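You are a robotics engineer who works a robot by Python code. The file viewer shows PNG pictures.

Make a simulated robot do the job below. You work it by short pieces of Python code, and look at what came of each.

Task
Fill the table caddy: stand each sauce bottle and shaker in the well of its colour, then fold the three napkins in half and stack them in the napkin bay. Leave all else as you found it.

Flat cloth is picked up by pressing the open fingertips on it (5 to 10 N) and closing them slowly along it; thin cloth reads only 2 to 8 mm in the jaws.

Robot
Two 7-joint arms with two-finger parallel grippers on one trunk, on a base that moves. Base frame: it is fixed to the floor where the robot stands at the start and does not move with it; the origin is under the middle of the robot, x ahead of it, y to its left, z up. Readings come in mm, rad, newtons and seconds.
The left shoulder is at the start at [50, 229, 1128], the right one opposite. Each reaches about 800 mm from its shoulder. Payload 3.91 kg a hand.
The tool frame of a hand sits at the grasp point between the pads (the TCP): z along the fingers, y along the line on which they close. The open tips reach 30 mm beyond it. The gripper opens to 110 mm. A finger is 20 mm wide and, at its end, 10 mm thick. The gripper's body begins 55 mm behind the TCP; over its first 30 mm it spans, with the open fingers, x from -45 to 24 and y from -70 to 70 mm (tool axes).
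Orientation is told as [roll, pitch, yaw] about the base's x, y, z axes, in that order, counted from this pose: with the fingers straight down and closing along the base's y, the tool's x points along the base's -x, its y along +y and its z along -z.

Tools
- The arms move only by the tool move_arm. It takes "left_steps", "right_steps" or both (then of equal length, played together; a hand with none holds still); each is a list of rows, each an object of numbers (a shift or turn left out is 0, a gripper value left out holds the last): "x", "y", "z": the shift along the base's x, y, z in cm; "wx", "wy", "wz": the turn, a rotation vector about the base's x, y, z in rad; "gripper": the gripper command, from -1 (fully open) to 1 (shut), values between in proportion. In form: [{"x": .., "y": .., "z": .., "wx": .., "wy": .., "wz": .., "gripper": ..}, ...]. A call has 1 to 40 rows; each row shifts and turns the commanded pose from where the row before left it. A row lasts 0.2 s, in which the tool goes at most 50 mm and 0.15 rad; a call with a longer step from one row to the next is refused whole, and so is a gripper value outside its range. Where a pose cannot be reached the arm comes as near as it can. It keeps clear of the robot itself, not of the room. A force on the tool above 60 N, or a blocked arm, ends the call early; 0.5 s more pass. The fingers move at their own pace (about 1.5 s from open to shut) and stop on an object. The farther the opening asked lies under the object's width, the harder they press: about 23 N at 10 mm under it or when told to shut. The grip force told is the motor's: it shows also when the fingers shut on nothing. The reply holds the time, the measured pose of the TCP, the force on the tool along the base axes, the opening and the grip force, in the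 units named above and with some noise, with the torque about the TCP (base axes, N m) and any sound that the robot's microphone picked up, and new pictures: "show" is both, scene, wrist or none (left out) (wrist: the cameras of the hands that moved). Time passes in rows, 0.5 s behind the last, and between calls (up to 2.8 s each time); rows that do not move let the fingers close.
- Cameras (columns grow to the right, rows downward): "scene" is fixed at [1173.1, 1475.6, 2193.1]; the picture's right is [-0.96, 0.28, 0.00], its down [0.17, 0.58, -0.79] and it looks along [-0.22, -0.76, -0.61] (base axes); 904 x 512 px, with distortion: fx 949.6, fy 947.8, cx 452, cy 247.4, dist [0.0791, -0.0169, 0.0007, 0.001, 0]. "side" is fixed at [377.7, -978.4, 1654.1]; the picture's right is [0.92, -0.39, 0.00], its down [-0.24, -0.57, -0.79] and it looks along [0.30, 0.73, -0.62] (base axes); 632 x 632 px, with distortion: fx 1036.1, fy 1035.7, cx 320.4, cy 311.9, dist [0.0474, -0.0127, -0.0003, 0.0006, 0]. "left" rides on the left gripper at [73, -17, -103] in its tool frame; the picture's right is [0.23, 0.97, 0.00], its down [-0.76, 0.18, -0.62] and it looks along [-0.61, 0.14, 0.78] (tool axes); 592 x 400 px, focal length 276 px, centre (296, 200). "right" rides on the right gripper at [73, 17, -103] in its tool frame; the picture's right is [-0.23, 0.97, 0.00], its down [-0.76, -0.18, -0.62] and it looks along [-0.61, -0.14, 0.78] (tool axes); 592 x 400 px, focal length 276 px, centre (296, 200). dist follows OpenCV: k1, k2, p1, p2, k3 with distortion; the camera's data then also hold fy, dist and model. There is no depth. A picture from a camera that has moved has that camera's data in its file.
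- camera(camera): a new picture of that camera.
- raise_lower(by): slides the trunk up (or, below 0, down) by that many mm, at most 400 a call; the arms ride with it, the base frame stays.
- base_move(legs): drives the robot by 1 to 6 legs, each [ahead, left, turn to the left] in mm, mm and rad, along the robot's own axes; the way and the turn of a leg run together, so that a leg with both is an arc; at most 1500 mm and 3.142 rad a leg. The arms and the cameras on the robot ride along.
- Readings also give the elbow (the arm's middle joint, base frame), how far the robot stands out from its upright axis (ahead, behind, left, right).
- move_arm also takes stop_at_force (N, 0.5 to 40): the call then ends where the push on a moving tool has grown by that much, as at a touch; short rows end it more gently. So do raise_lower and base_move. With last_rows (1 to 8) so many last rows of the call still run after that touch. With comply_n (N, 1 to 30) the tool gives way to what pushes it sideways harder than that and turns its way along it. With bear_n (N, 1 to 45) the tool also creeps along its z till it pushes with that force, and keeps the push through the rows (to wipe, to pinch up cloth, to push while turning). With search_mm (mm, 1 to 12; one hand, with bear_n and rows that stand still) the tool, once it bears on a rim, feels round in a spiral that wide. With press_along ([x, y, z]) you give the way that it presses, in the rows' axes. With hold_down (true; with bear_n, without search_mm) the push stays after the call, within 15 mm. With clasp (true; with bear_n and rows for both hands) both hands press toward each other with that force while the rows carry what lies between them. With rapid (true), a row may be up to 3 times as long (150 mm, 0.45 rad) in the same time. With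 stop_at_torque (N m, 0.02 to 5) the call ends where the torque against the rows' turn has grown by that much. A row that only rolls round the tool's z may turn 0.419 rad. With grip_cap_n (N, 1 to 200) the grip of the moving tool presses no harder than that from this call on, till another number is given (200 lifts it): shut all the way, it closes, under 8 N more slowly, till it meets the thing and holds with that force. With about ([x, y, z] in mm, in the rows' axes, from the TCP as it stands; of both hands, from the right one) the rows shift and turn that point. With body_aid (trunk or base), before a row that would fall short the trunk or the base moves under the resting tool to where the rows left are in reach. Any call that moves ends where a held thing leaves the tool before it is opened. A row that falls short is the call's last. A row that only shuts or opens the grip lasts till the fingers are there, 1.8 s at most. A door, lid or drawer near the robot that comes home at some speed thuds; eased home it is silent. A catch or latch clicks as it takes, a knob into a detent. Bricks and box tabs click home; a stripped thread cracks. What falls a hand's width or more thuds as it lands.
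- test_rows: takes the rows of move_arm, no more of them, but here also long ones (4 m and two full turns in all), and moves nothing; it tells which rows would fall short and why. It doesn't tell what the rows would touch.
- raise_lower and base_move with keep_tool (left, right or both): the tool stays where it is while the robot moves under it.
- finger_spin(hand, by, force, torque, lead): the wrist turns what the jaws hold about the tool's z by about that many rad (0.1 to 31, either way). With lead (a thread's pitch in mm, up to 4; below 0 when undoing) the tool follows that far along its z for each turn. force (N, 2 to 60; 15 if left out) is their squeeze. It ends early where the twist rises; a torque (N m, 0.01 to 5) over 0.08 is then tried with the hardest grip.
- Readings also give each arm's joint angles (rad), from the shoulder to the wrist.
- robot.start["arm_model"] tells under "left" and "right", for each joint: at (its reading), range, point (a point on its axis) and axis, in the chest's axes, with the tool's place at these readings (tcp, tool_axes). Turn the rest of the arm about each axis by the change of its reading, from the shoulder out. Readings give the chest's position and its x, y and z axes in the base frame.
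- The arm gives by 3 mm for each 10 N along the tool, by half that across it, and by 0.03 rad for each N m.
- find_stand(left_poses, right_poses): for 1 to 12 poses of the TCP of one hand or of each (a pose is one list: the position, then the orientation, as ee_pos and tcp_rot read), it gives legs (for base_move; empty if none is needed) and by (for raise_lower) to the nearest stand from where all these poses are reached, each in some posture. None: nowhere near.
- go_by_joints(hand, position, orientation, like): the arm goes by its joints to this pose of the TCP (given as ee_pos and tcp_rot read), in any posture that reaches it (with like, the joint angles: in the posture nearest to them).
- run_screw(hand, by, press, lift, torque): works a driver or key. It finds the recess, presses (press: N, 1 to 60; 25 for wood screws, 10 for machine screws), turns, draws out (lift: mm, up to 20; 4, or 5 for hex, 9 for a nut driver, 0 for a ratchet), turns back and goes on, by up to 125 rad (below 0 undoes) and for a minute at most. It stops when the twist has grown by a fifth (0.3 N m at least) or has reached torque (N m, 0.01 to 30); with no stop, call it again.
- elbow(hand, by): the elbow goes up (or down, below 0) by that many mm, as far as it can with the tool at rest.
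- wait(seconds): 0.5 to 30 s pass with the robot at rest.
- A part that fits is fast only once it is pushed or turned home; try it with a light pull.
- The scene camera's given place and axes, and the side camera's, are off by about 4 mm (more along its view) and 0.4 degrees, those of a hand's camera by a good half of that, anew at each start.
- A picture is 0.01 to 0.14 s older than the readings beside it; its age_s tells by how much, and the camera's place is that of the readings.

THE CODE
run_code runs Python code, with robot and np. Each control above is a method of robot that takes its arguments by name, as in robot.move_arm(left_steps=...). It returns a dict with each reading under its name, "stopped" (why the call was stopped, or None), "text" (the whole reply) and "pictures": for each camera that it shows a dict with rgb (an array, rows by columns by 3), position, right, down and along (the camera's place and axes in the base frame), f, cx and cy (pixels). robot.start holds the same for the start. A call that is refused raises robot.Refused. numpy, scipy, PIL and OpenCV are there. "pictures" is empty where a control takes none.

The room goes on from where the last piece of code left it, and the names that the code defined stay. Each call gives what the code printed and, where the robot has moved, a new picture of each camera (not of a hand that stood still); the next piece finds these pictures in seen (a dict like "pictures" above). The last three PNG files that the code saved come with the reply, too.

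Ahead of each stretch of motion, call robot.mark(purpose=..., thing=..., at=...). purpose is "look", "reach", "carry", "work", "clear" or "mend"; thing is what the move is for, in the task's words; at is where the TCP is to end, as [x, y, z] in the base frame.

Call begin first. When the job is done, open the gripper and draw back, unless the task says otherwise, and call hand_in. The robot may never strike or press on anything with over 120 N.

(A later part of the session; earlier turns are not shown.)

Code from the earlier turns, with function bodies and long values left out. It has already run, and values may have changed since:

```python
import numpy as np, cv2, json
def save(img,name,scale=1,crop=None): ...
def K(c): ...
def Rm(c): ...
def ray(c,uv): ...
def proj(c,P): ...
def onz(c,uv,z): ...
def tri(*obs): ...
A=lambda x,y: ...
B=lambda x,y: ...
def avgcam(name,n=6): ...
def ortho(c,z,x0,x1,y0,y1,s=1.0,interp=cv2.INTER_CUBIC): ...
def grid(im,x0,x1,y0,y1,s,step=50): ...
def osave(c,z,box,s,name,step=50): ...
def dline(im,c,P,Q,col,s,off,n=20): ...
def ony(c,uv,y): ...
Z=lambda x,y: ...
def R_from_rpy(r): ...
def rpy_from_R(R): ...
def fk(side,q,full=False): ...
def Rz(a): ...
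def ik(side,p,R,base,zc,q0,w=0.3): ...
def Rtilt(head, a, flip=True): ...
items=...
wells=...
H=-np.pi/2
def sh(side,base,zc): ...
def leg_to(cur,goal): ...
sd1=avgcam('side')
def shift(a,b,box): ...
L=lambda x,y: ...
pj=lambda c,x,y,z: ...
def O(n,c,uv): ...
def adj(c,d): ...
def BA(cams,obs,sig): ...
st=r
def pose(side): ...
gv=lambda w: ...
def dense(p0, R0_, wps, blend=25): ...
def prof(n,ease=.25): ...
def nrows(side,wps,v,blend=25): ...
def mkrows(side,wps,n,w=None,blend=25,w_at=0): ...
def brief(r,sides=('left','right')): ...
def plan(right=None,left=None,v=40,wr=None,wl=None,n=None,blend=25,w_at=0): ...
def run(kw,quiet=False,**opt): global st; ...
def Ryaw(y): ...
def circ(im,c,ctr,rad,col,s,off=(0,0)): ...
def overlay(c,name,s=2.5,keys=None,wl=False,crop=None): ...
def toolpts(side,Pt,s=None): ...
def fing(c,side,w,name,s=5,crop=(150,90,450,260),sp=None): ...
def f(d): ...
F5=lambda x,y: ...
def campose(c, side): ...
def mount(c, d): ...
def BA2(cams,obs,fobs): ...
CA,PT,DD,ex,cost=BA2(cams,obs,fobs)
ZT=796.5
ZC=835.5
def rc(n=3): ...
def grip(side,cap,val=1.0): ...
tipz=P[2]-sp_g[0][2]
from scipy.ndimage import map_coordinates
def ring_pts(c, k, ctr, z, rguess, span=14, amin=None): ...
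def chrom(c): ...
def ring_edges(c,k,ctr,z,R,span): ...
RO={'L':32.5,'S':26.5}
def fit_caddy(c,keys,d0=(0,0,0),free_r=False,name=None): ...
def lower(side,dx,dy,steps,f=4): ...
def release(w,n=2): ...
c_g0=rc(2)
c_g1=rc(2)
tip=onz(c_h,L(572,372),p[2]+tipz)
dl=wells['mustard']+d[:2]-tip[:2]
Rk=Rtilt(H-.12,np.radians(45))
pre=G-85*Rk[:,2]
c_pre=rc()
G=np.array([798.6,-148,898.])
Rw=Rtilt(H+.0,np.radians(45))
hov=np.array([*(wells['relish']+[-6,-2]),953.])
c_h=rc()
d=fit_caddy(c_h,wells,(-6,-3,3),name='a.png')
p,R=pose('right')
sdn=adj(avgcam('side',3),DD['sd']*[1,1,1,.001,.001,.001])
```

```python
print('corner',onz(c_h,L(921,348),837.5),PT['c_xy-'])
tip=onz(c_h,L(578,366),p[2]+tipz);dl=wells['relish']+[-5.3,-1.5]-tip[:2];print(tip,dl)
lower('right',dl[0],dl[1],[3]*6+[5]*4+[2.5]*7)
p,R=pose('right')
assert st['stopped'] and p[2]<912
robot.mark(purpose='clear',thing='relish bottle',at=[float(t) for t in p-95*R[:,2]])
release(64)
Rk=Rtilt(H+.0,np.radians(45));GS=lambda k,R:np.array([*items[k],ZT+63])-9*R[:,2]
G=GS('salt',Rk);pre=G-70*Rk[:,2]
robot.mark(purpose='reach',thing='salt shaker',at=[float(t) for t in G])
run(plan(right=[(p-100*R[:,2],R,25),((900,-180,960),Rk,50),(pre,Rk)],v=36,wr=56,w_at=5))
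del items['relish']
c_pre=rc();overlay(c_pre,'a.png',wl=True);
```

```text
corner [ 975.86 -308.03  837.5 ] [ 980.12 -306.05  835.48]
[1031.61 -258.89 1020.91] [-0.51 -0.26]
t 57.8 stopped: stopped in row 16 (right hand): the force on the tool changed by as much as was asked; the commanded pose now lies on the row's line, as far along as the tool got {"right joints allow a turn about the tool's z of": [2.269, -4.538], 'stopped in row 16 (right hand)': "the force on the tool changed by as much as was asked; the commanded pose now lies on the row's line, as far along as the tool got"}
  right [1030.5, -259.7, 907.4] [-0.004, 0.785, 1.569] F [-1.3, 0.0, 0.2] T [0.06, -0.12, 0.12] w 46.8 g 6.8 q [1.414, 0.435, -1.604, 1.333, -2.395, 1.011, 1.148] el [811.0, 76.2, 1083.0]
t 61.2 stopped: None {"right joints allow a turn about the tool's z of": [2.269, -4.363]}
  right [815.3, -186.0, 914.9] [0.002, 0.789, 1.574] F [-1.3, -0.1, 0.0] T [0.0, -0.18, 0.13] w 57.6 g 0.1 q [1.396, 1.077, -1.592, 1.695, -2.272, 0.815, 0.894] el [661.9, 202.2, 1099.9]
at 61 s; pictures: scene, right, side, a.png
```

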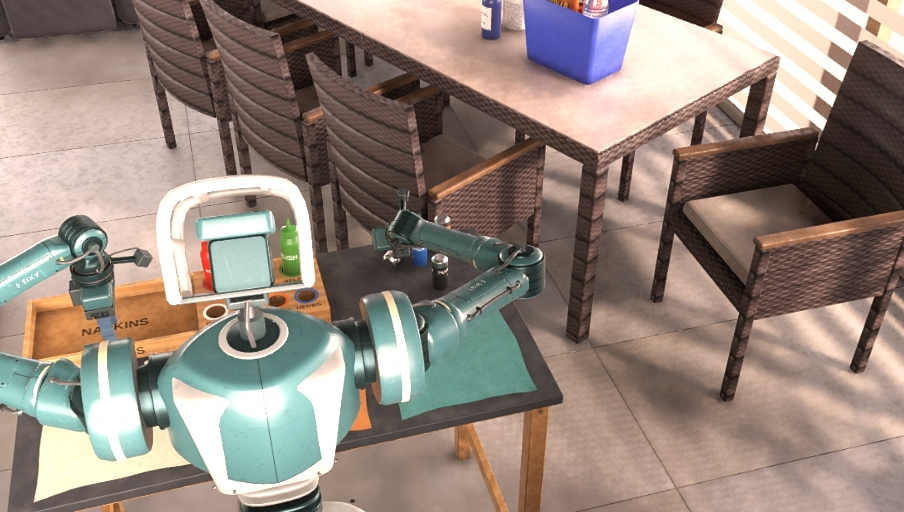

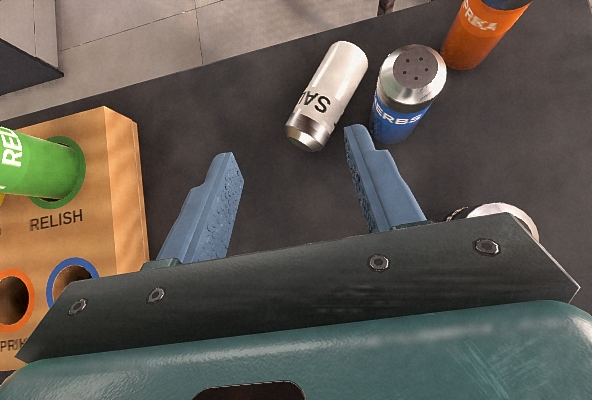

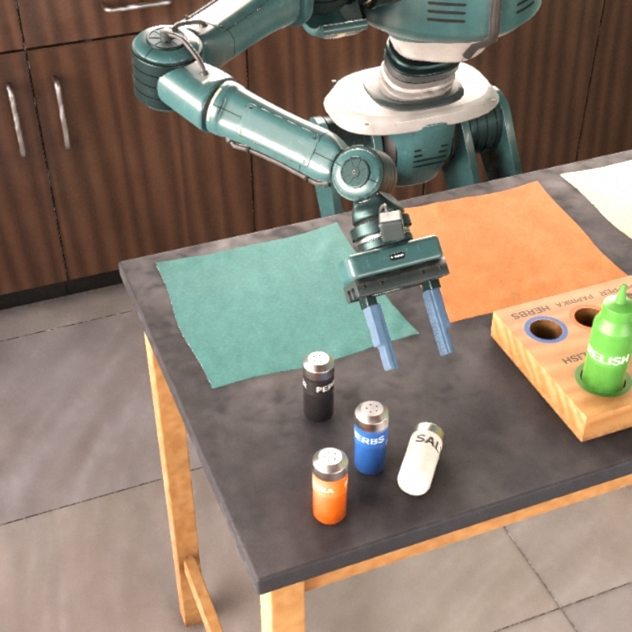

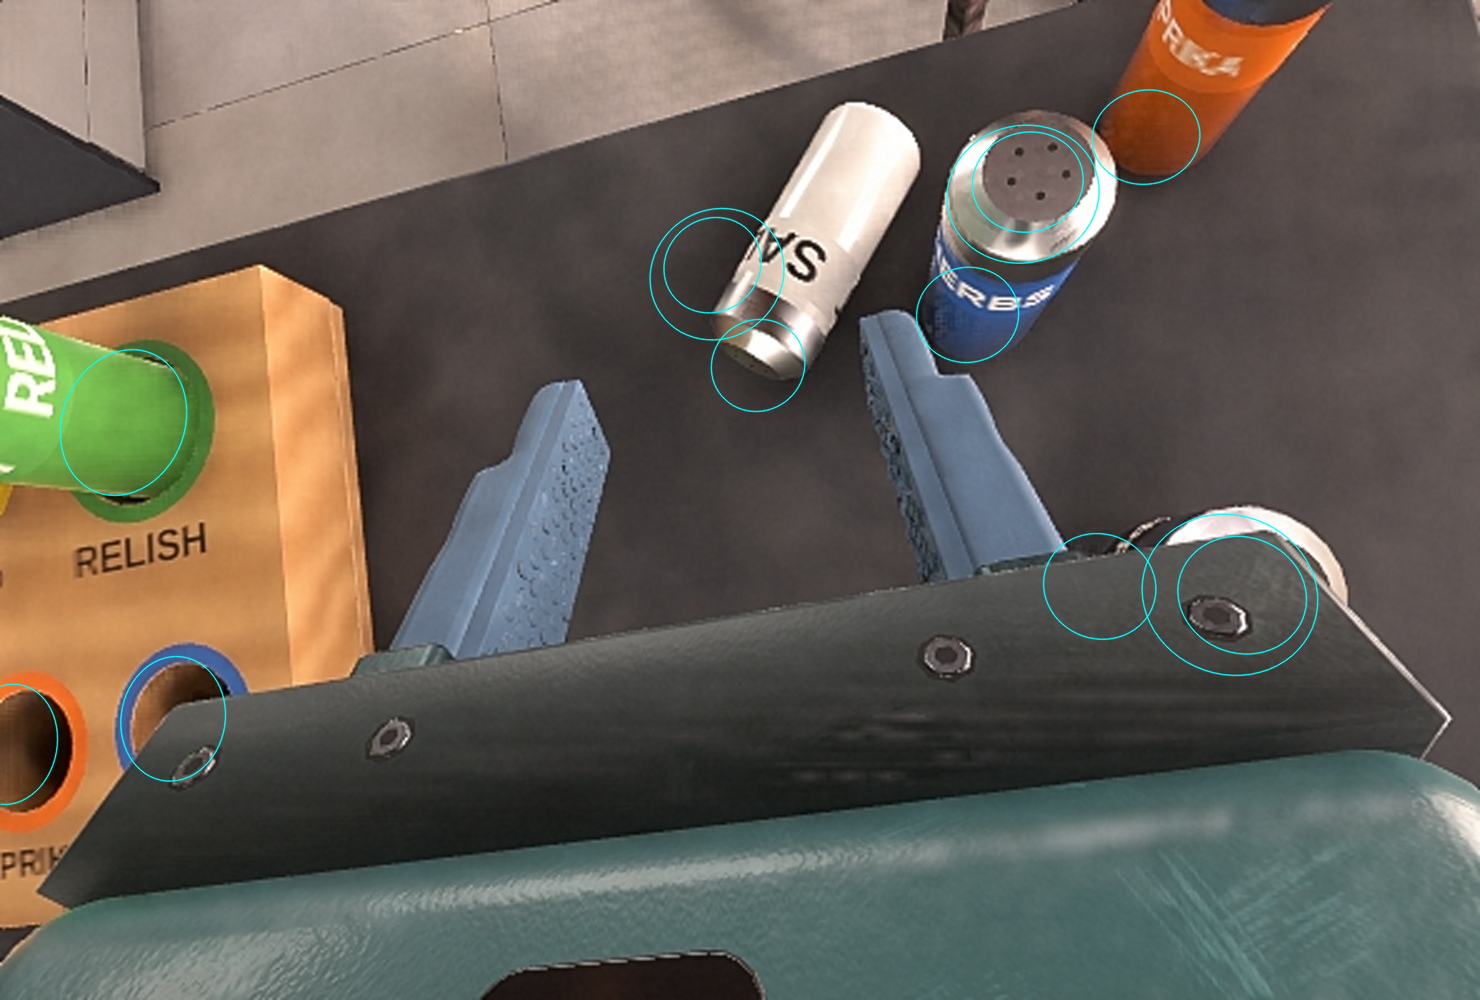

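```python
print(st['text'])
c2=rc(4);sd2=avgcam('side',4)
print('salt shift',shift(c_pre['rgb'],c2['rgb'],(280,30,372,125)))
for n,box in {'pepper':(298,345,342,425),'herbs':(350,398,392,478),'paprika':(305,442,355,528),'caddy':(485,305,580,345)}.items(): print(n,shift(sd1['rgb'],sd2['rgb'],box))
sdn=adj(sd2,DD['sd']*[1,1,1,.001,.001,.001])
osave(c2,ZT+18,(660,900,-370,-190),5,'a.png',20);osave(sdn,ZT+18,(660,900,-370,-190),5,'b.png',20);
```

```text
time_s: 61.2
left_ee_pos: [1400.9, 59.5, 1040.8]
left_tcp_rot: [-0.002, 0.0, 0.0]
left_force: [-0.4, 0.1, 0.2]
left_wrist_torque: [-0.01, -0.04, 0.0]
left_width: 50.0
left_grip_force: 0.1
left_joint angles: [1.897, 1.138, -1.562, 2.204, -1.278, 1.731, -0.464]
left_elbow: [1656.0, 209.0, 1176.8]
right_ee_pos: [815.3, -186.0, 914.9]
right_tcp_rot: [0.002, 0.789, 1.574]
right_force: [-1.3, -0.1, 0.0]
right_wrist_torque: [0.0, -0.18, 0.13]
right_width: 57.6
right_grip_force: 0.1
right_joint angles: [1.396, 1.077, -1.592, 1.695, -2.272, 0.815, 0.894]
right_elbow: [661.9, 202.2, 1099.9]
right joints allow a turn about the tool's z of: [2.269, -4.363]
trunk travel left (down, up): [-349.0, 154.0]
robot x, y, heading: [1156.0, 406.4, -1.586]
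stands out: [630.0, 300.0, 560.0, 550.0]
chest position: [1157.2, 406.8, 1128.7]
chest axes: [[-0.0149, -0.9999, 0.0], [0.9999, -0.0149, 0.0001], [-0.0001, 0.0, 1.0]]
salt shift (1.0, array([-0.,  0.], dtype=float32))
pepper (0.975, array([-0.01,  0.01], dtype=float32))
herbs (0.95, array([-0.14,  0.11], dtype=float32))
paprika (0.996, array([-0.  , -0.02], dtype=float32))
caddy (0.796, array([-1.35,  0.18], dtype=float32))
at 61 s; pictures: a.png, b.png
```

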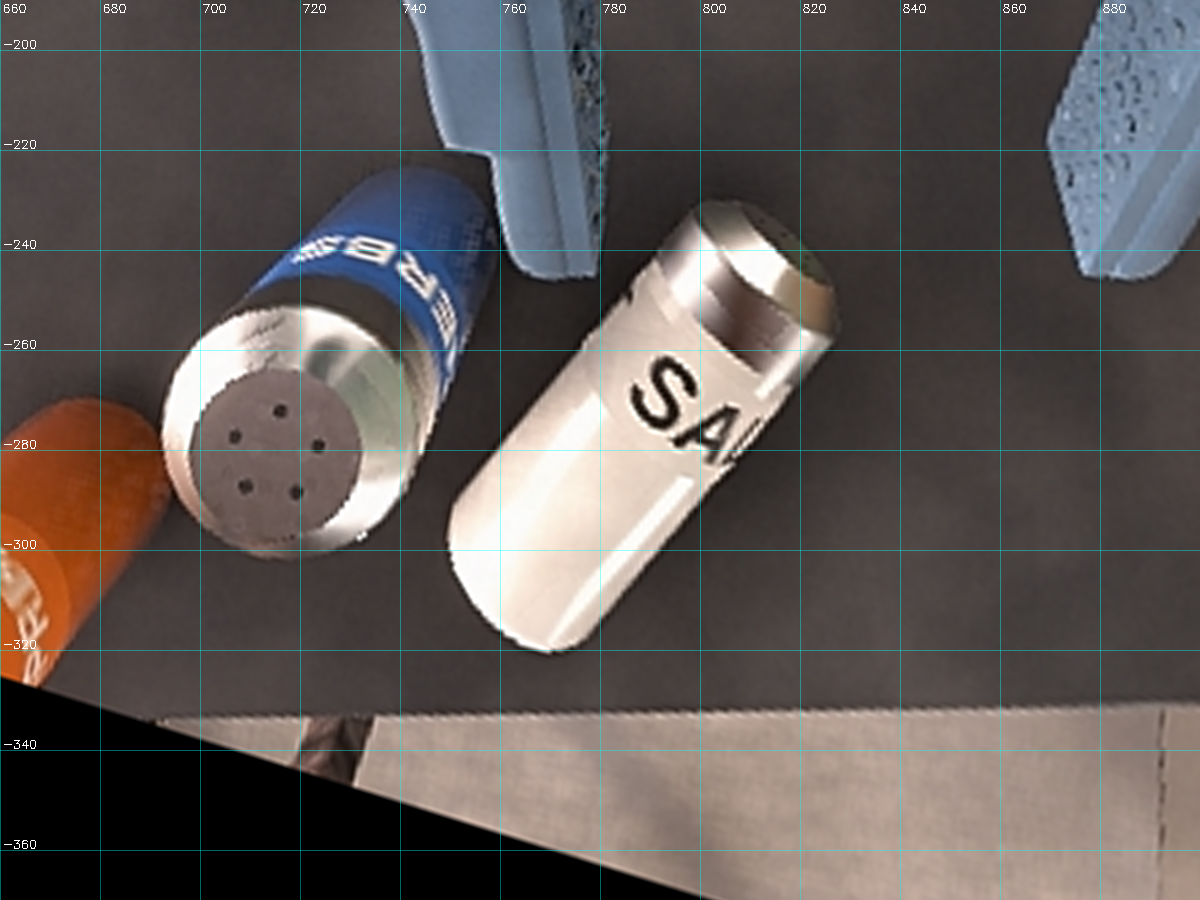

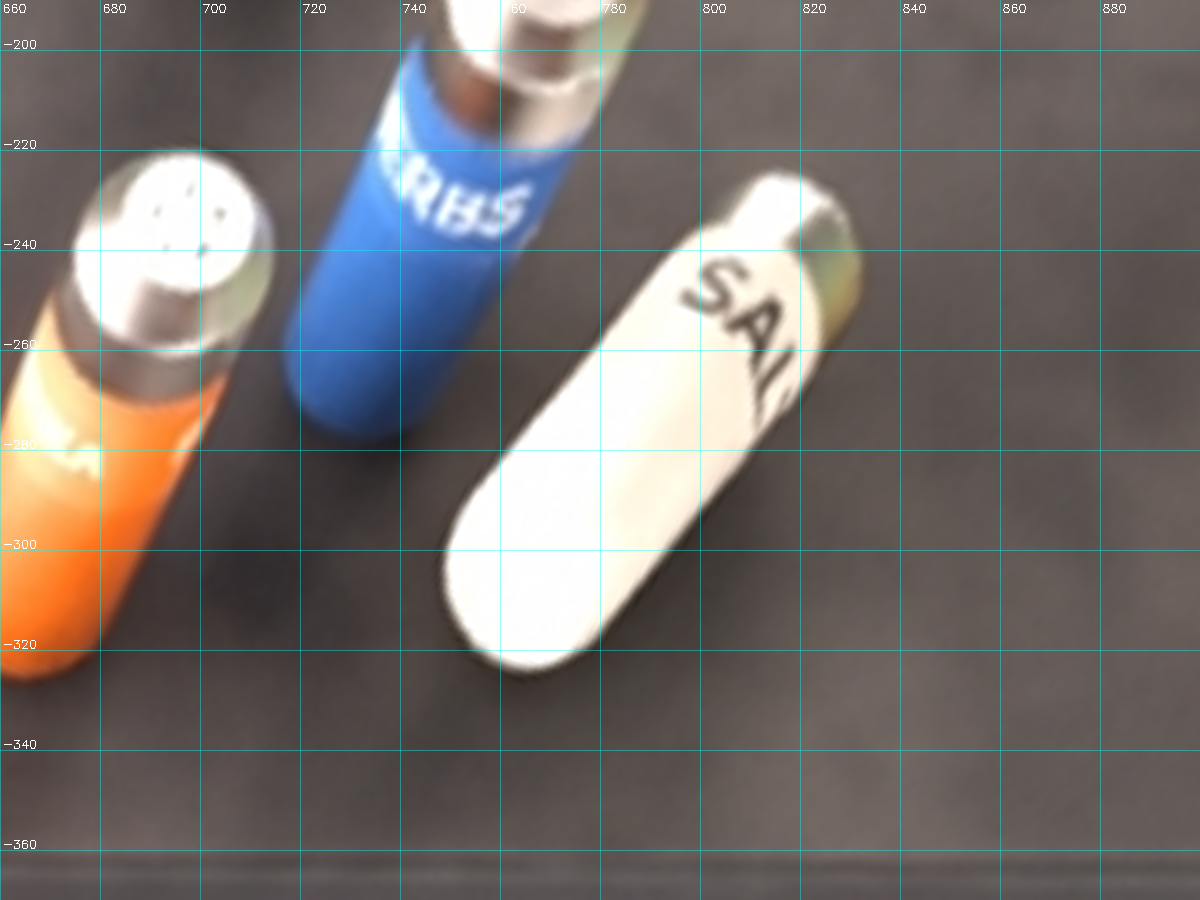

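```python
print('caddy',shift(sd1['rgb'],sd2['rgb'],(560,290,590,335)),shift(sd1['rgb'],sd2['rgb'],(560,405,632,445)))
del items['salt']
p,R=pose('right')
Rk=Rtilt(H-.15,np.radians(45));G=GS('pepper',Rk);pre=G-80*Rk[:,2]
robot.mark(purpose='reach',thing='pepper shaker',at=[float(t) for t in G])
run(plan(right=[((790,-105,945),R,40),(pre,Rk)],v=28))
c_pre=rc();overlay(c_pre,'a.png',wl=True);
```

```text
caddy (0.998, array([-0.01, -0.08], dtype=float32)) (0.979, array([-0.18,  0.17], dtype=float32))
t 63.1 stopped: None {"right joints allow a turn about the tool's z of": [1.92, -4.014]}
  right [729.3, -84.7, 923.4] [0.002, 0.779, 1.419] F [-1.2, 0.3, 0.0] T [-0.05, -0.17, 0.13] w 57.6 g 0.0 q [1.335, 1.461, -1.553, 1.986, -2.316, 0.834, 0.974] el [621.1, 311.8, 1116.8]
at 63 s; pictures: scene, right, side, a.png
```

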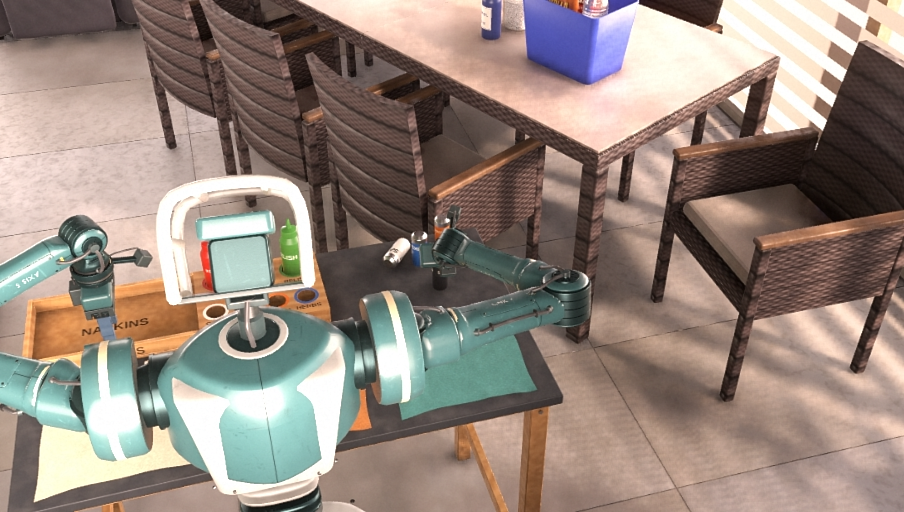

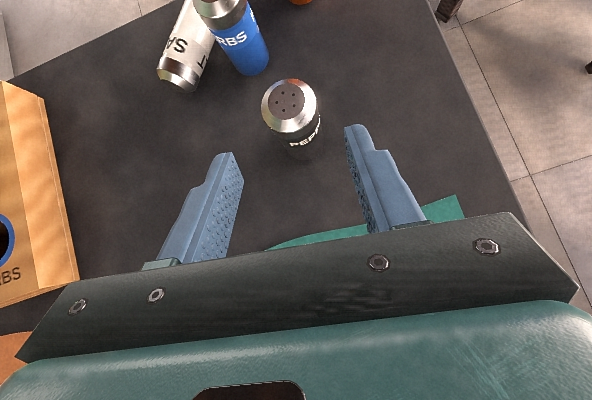

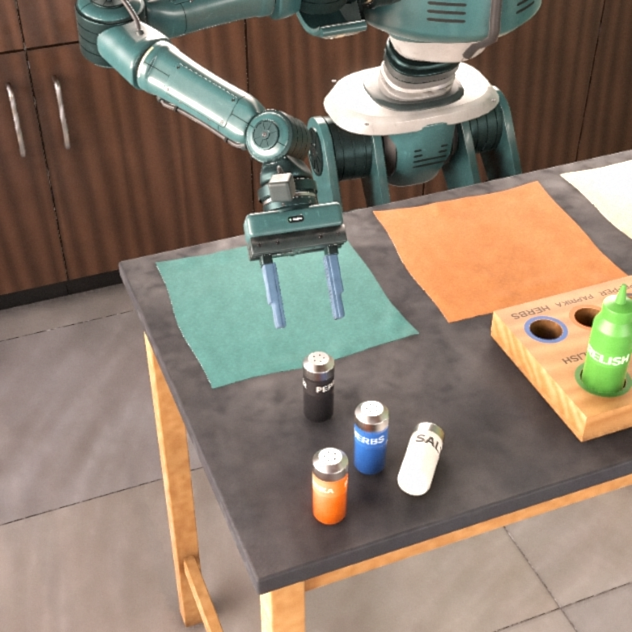

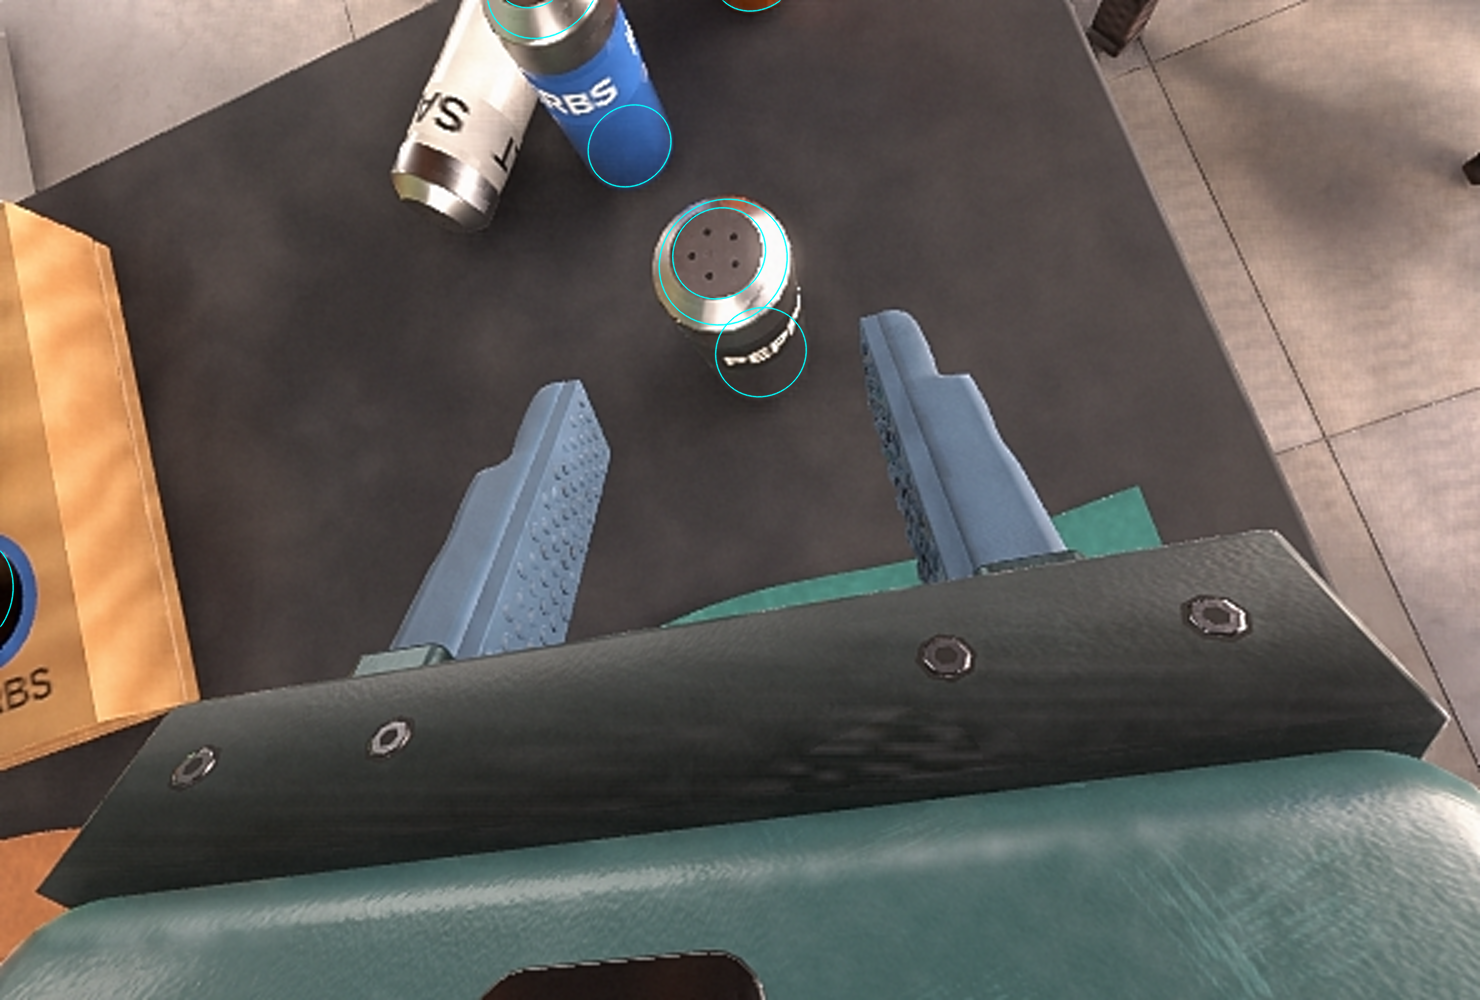

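```python
def top5(c,guess,z):
    # centre of a shaker's lid from its five holes
    u=proj(c,[*guess,z])[0];dist=(np.array([*guess,z])-c['position'])@Rm(c)[2];rp=276*11/dist+4
    g=cv2.cvtColor(c['rgb'],cv2.COLOR_RGB2GRAY).astype(np.float32)
    dog=cv2.GaussianBlur(g,(0,0),2.6)-cv2.GaussianBlur(g,(0,0),1.0)
    mx=(dog==cv2.dilate(dog,np.ones((5,5))))&(dog>3);ys,xs=np.nonzero(mx);m=np.hypot(xs-u[0],ys-u[1])<rp
    cand=sorted(zip(-dog[ys[m],xs[m]],xs[m],ys[m]))[:11];Pc=[]
    for _,x,y in cand:
        w=np.clip(dog[y-2:y+3,x-2:x+3],0,None);gx,gy=np.meshgrid(np.arange(x-2,x+3),np.arange(y-2,y+3))
        Pc.append(onz(c,((w*gx).sum()/w.sum(),(w*gy).sum()/w.sum()),z)[:2])
    import itertools;best=None
    for cb in itertools.combinations(Pc,5):
        Q=np.array(cb);m=Q.mean(0);rr=np.linalg.norm(Q-m,axis=1);an=np.sort(np.arctan2(*(Q-m).T[::-1]))
        e=rr.std()+rr.mean()*np.diff(np.r_[an,an[0]+2*np.pi]).std()
        if best is None or e<best[0]:best=(e,m,rr.mean())
    print('lid',best[1],'r',round(best[2],2),'err',round(best[0],2));return best[1],best[2],best[0]
m,r5,e=top5(c_pre,items['pepper'],880.5);print(onz(c_pre,L(715,253),880.5))
assert e<.5
items['pepper']=m;G=GS('pepper',Rk)
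run(plan(right=[(G,Rk)],v=20,wr=54))
c_g0=rc(2);p,R=pose('right');m0,r0,e0=top5(c_g0,items['pepper'],880.5)
print('tri',tri((c_pre,tuple(proj(c_pre,[*m,880.5])[0])),(c_g0,tuple(proj(c_g0,[*m0,880.5])[0]))))
grip('right',10)
assert 32<st['right_width']<39
topz=880.5-p[2]
Rw=Rtilt(H+.05,np.radians(45))
hov=np.array([*(wells['pepper']+[-5,-2]),839+63+14])-9*Rw[:,2]
robot.mark(purpose='carry',thing='pepper shaker',at=[float(hov[0]),float(hov[1]),874.])
run(plan(right=[(G+[0,0,25],Rk,15),(G+[90,8,66],Rk,45),(hov+[-60,0,8],Rw,35),(hov,Rw)],v=36))
c_h=rc();d=fit_caddy(c_h,wells,(-5,-2,3),name='a.png')
p,R=pose('right');mm=top5(c_h,(p+9*R[:,2])[:2],p[2]+topz);print('TCP',p,'well',wells['pepper']+d[:2],ZC+d[2])
```

```text
lid [ 719.6 -142.5] r 7.07 err 3.14
[ 720.12 -146.4   880.5 ]
Traceback (most recent call last):
  File "code27", line 19, in <module>
    assert e<.5
           ^^^^
AssertionError
at 63 s; pictures: none, as the robot has not moved
```

```python
def top5(c,guess,z):
    # template fit of the five holes in a rectified view of the lid
    s=5;box=(guess[0]-18,guess[0]+18,guess[1]-18,guess[1]+18)
    g=cv2.cvtColor(ortho(c,z,*box,s),cv2.COLOR_RGB2GRAY)
    bh=cv2.GaussianBlur(cv2.morphologyEx(g,cv2.MORPH_BLACKHAT,cv2.getStructuringElement(cv2.MORPH_ELLIPSE,(17,17))).astype(np.float32),(0,0),2)
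    def val(cx,cy,r,a):
        an=a[...,None]+np.arange(5)*2*np.pi/5
        X=cx[...,None]+r[...,None]*np.cos(an);Y=cy[...,None]+r[...,None]*np.sin(an)
        v=map_coordinates(bh,[(box[3]-Y)*s,(X-box[0])*s],order=1);return np.log(v+1).sum(-1)
    gx=np.meshgrid(guess[0]+np.arange(-7,7.1,.4),guess[1]+np.arange(-7,7.1,.4),np.arange(5.4,6.7,.3),np.arange(0,2*np.pi/5,.07),indexing='ij')
    v=val(*gx);i=np.unravel_index(v.argmax(),v.shape);x=[t[i] for t in gx]
    from scipy.optimize import minimize
    o=minimize(lambda x:-val(*[np.array([t]) for t in x])[0],x,method='Nelder-Mead',options=dict(initial_simplex=np.array([x]+[np.array(x)+dd for dd in np.diag([.3,.3,.2,.04])])))
    sc_=np.exp(-o.fun/5);print('lid',o.x[:2],'r',round(o.x[2],2),'score',round(sc_,1));return o.x[:2],o.x[2],sc_
m,r5,e=top5(c_pre,items['pepper'],880.5)
assert np.linalg.norm(m-[720.1,-146.4])<1
items['pepper']=m;G=GS('pepper',Rk)
run(plan(right=[(G,Rk)],v=20,wr=54))
c_g0=rc(2);p,R=pose('right');m0,r0,e0=top5(c_g0,items['pepper'],880.5)
print('tri',tri((c_pre,tuple(proj(c_pre,[*m,880.5])[0])),(c_g0,tuple(proj(c_g0,[*m0,880.5])[0]))))
grip('right',10)
assert 32<st['right_width']<39
topz=880.5-p[2]
Rw=Rtilt(H+.05,np.radians(45))
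hov=np.array([*(wells['pepper']+[-5,-2]),839+63+14])-9*Rw[:,2]
robot.mark(purpose='carry',thing='pepper shaker',at=[float(hov[0]),float(hov[1]),874.])
run(plan(right=[(G+[0,0,25],Rk,15),(G+[90,8,66],Rk,45),(hov+[-60,0,8],Rw,35),(hov,Rw)],v=36))
c_h=rc();d=fit_caddy(c_h,wells,(-5,-2,3),name='a.png')
p,R=pose('right');mm=top5(c_h,(p+9*R[:,2])[:2],p[2]+topz);print('TCP',p,'well',wells['pepper']+d[:2],ZC+d[2])
```

```text
lid [ 720.14 -146.52] r 6.01 score 63.5
t 64.5 stopped: None {"right joints allow a turn about the tool's z of": [2.094, -4.363]}
  right [720.4, -140.7, 865.4] [-0.003, 0.787, 1.417] F [-1.2, 0.2, 0.2] T [-0.01, -0.15, 0.12] w 53.6 g 0.1 q [1.297, 1.265, -1.649, 1.7, -2.389, 0.672, 1.018] el [636.0, 257.0, 1098.0]
lid [ 719.86 -145.9 ] r 6.12 score 47.3
tri (array([ 719.86, -145.58,  882.09]), [0.2, 0.2])
t 65.9 stopped: None {'left_mean force': [-0.13, -0.13, 0.2], 'right_mean force': [-1.44, 0.04, 0.31], "right joints allow a turn about the tool's z of": [2.094, -4.363]}
  right [720.9, -140.5, 865.4] [-0.003, 0.787, 1.417] F [-1.5, -0.2, 0.3] T [0.04, -0.17, 0.12] w 36.4 g 8.8 q [1.297, 1.265, -1.648, 1.702, -2.391, 0.674, 1.019] el [636.0, 257.1, 1096.9]
t 69.5 stopped: None {"right joints allow a turn about the tool's z of": [1.92, -5.061]}
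  right [1148.7, -149.5, 922.1] [0.002, 0.791, 1.623] F [-1.8, 0.2, -0.8] T [0.0, -0.21, 0.17] w 36.4 g 9.1 q [1.415, 0.293, -1.611, 1.677, -2.512, 1.349, 1.443] el [852.1, 62.9, 1078.9]
caddy offset [-3.3  -1.8   3.37] dr 0.0 {'ketchup': 41, 'relish': 25, 'mustard': 24, 'pepper': 19, 'salt': 27, 'herbs': 35, 'paprika': 50} rms 0.48
lid [1150.28 -154.87] r 6.02 score 52.2
TCP [1148.7 -149.5  922.1] well [1150.5  -155.79] 838.8665809789279
at 70 s; pictures: scene, right, side, a.png
```

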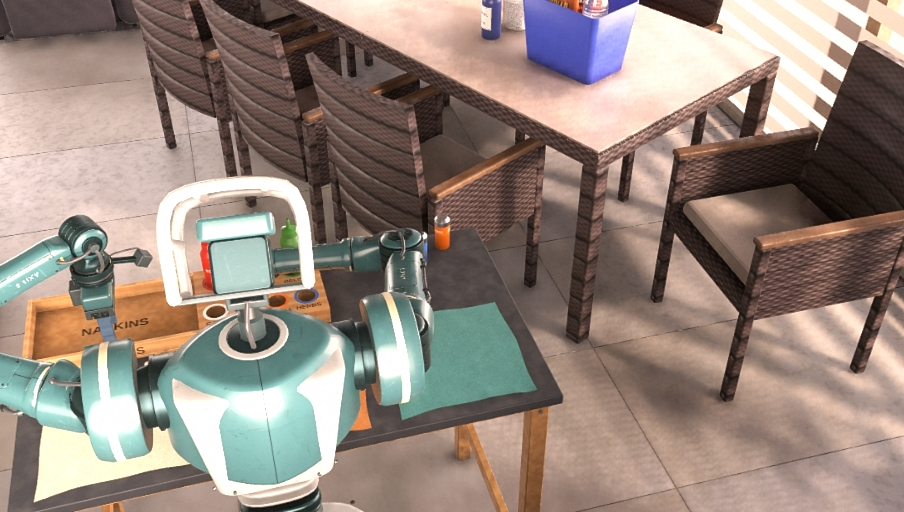

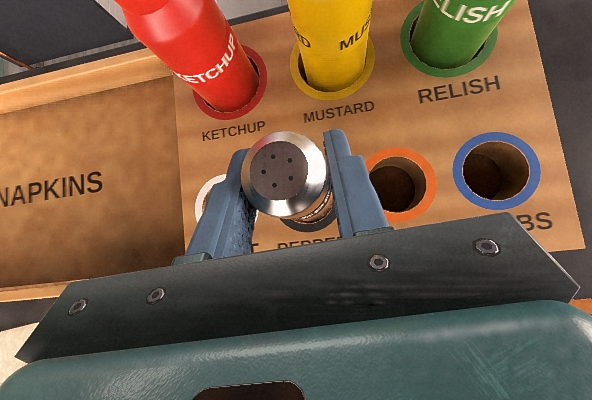

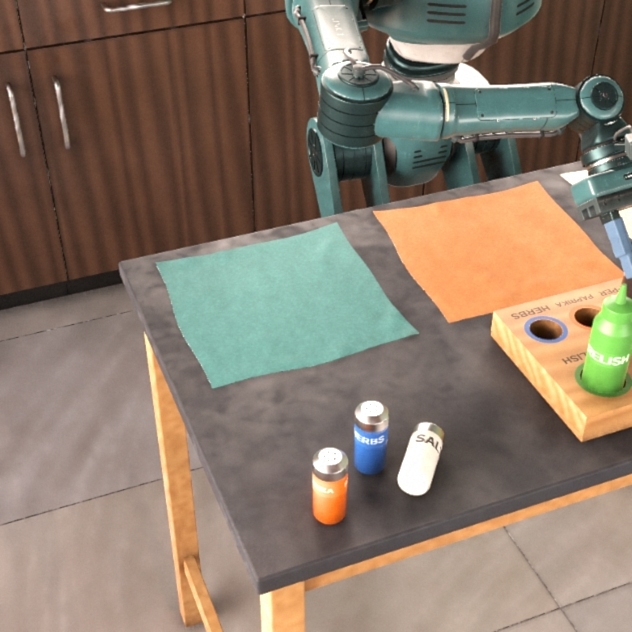

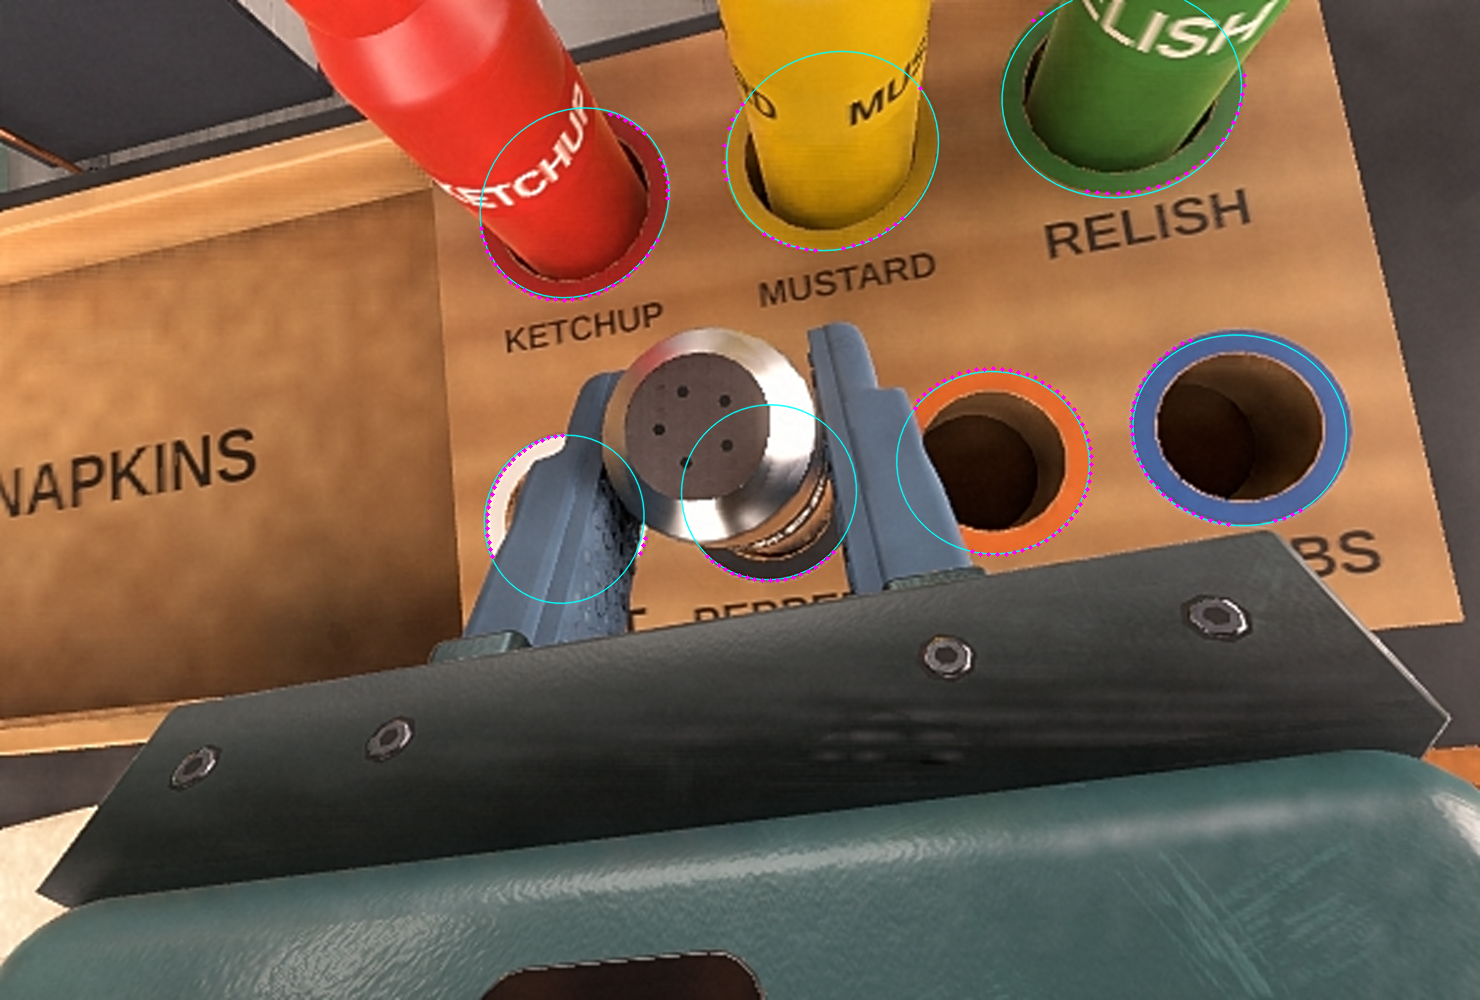

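```python
RO['S']=26.8
for k in ('herbs','paprika','pepper','salt'): wells[k]=wells[k]+[0,-.5]
lower('right',0,-1.1,[3]*6+[5]*4+[2.5]*7,f=3.5)
p,R=pose('right')
assert st['stopped'] and p[2]<880
robot.mark(purpose='clear',thing='pepper shaker',at=[float(t) for t in p-70*R[:,2]])
release(54)
del items['pepper']
Rk=Rtilt(H-.12,np.radians(45));G=GS('herbs',Rk);pre=G-85*Rk[:,2]
robot.mark(purpose='reach',thing='herbs shaker',at=[float(t) for t in G])
run(plan(right=[(p-85*R[:,2],R,25),((830,-135,945),Rk,60),(pre,Rk)],v=34))
c_pre=rc();overlay(c_pre,'a.png',wl=True);
m,r5,e=top5(c_pre,items['herbs'],882)
```

```text
t 73.4 stopped: stopped in row 17 (right hand): the force on the tool changed by as much as was asked; the commanded pose now lies on the row's line, as far along as the tool got {"right joints allow a turn about the tool's z of": [1.745, -5.061], 'stopped in row 17 (right hand)': "the force on the tool changed by as much as was asked; the commanded pose now lies on the row's line, as far along as the tool got"}
  right [1149.3, -150.6, 874.7] [0.002, 0.791, 1.625] F [-1.7, 0.1, 0.6] T [0.02, -0.24, 0.18] w 36.4 g 9.2 q [1.332, 0.279, -1.655, 1.623, -2.604, 1.285, 1.477] el [856.9, 67.0, 1052.9]
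t 78.1 stopped: None {"right joints allow a turn about the tool's z of": [2.269, -4.189]}
  right [748.4, -179.3, 925.9] [-0.002, 0.78, 1.452] F [-1.4, 0.1, 0.2] T [0.0, -0.19, 0.14] w 54.4 g 0.1 q [1.398, 1.171, -1.553, 1.649, -2.206, 0.827, 0.841] el [648.0, 227.2, 1103.9]
lid [ 740.32 -244.42] r 6.0 score 55.1
at 78 s; pictures: scene, right, side, a.png
```

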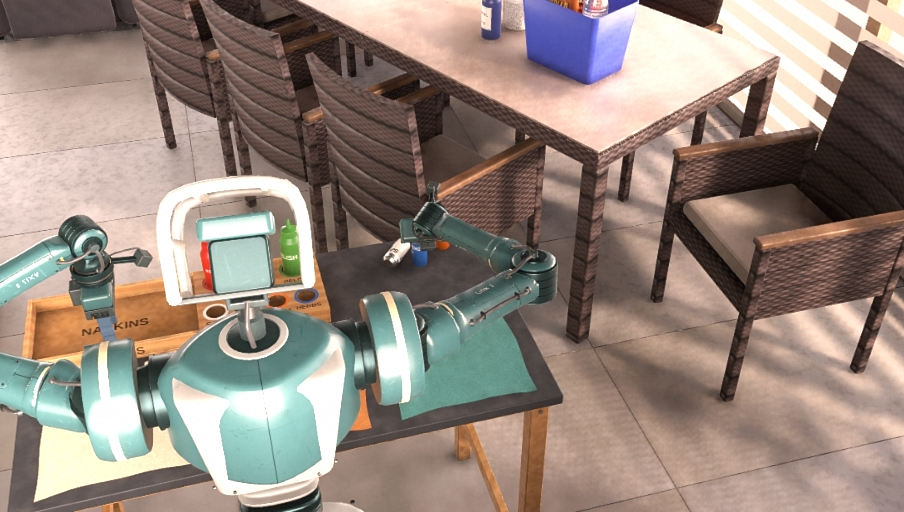

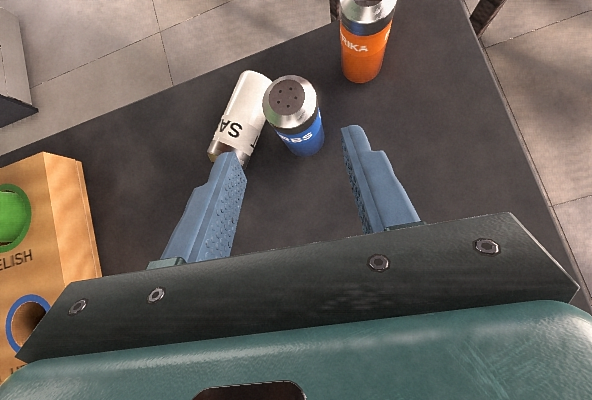

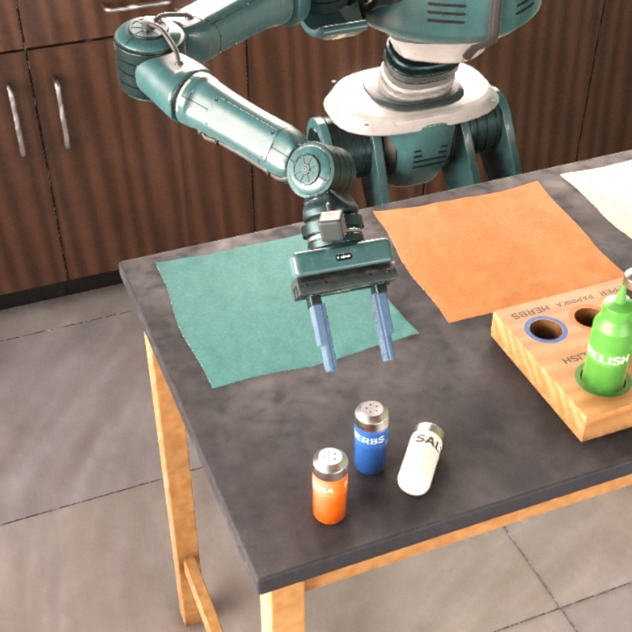

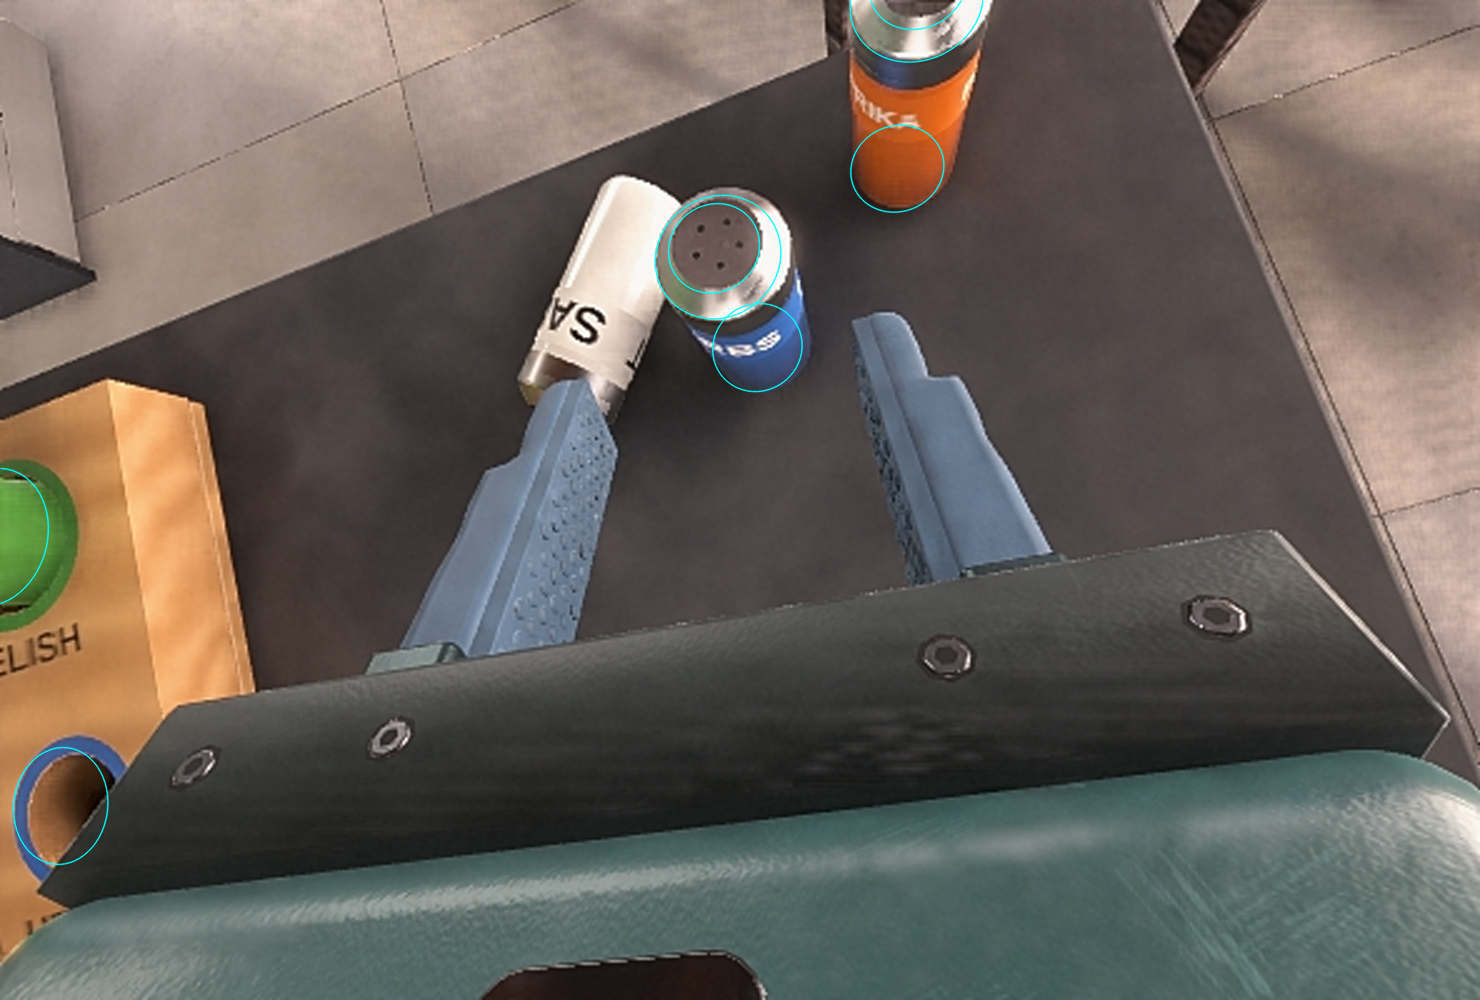

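```python
items['herbs']=m+[0,.3];G=GS('herbs',Rk)+[0,0,2]
run(plan(right=[(G,Rk)],v=20))
grip('right',10)
assert 32<st['right_width']<39
p,R=pose('right');topz=882-p[2]
Rw=Rtilt(H+.0,np.radians(45))
hov=np.array([*(wells['herbs']+[-3,-.5]),838+65+14])-9*Rw[:,2]
robot.mark(purpose='carry',thing='herbs shaker',at=[float(hov[0]),float(hov[1]),876.])
run(plan(right=[(G+[0,8,58],Rk,25),(G+[110,70,68],Rk,55),(hov+[-50,0,8],Rw,30),(hov,Rw)],v=34))
c_h=rc();d=fit_caddy(c_h,wells,(-3,-1,2),name='a.png')
p,R=pose('right');mm=top5(c_h,(p+9*R[:,2])[:2],p[2]+topz);print('TCP',p,'well',wells['herbs']+d[:2],ZC+d[2])
```

```text
t 79.6 stopped: None {"right joints allow a turn about the tool's z of": [2.443, -4.189]}
  right [741.9, -238.2, 867.6] [0.003, 0.787, 1.449] F [-1.6, 0.2, 0.0] T [-0.03, -0.2, 0.16] w 54.4 g 0.1 q [1.344, 0.96, -1.623, 1.3, -2.183, 0.649, 0.789] el [682.0, 174.9, 1081.0]
t 81.0 stopped: None {'left_mean force': [-0.24, -0.34, -0.12], 'right_mean force': [-1.6, 0.07, 0.22], "right joints allow a turn about the tool's z of": [2.443, -4.189]}
  right [741.4, -237.9, 867.5] [0.003, 0.787, 1.449] F [-1.9, -0.2, 0.4] T [0.03, -0.23, 0.17] w 36.4 g 9.0 q [1.344, 0.962, -1.623, 1.3, -2.183, 0.649, 0.787] el [682.0, 174.9, 1081.0]
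t 84.2 stopped: None {"right joints allow a turn about the tool's z of": [2.094, -5.061]}
  right [1020.6, -147.5, 923.1] [0.002, 0.787, 1.576] F [-1.8, 0.3, -1.1] T [-0.02, -0.21, 0.16] w 36.4 g 8.8 q [1.408, 0.668, -1.6, 1.885, -2.503, 1.257, 1.367] el [748.1, 111.0, 1086.1]
caddy offset [-2.44  0.51  0.08] dr -0.0 {'ketchup': 34, 'relish': 39, 'mustard': 48, 'pepper': 30, 'salt': 50, 'herbs': 20, 'paprika': 22} rms 0.44
lid [1021.42 -154.55] r 6.1 score 43.9
TCP [1020.6 -147.5  923.1] well [1020.96 -153.62] 835.5829487882637
at 84 s; pictures: scene, right, side, a.png
```

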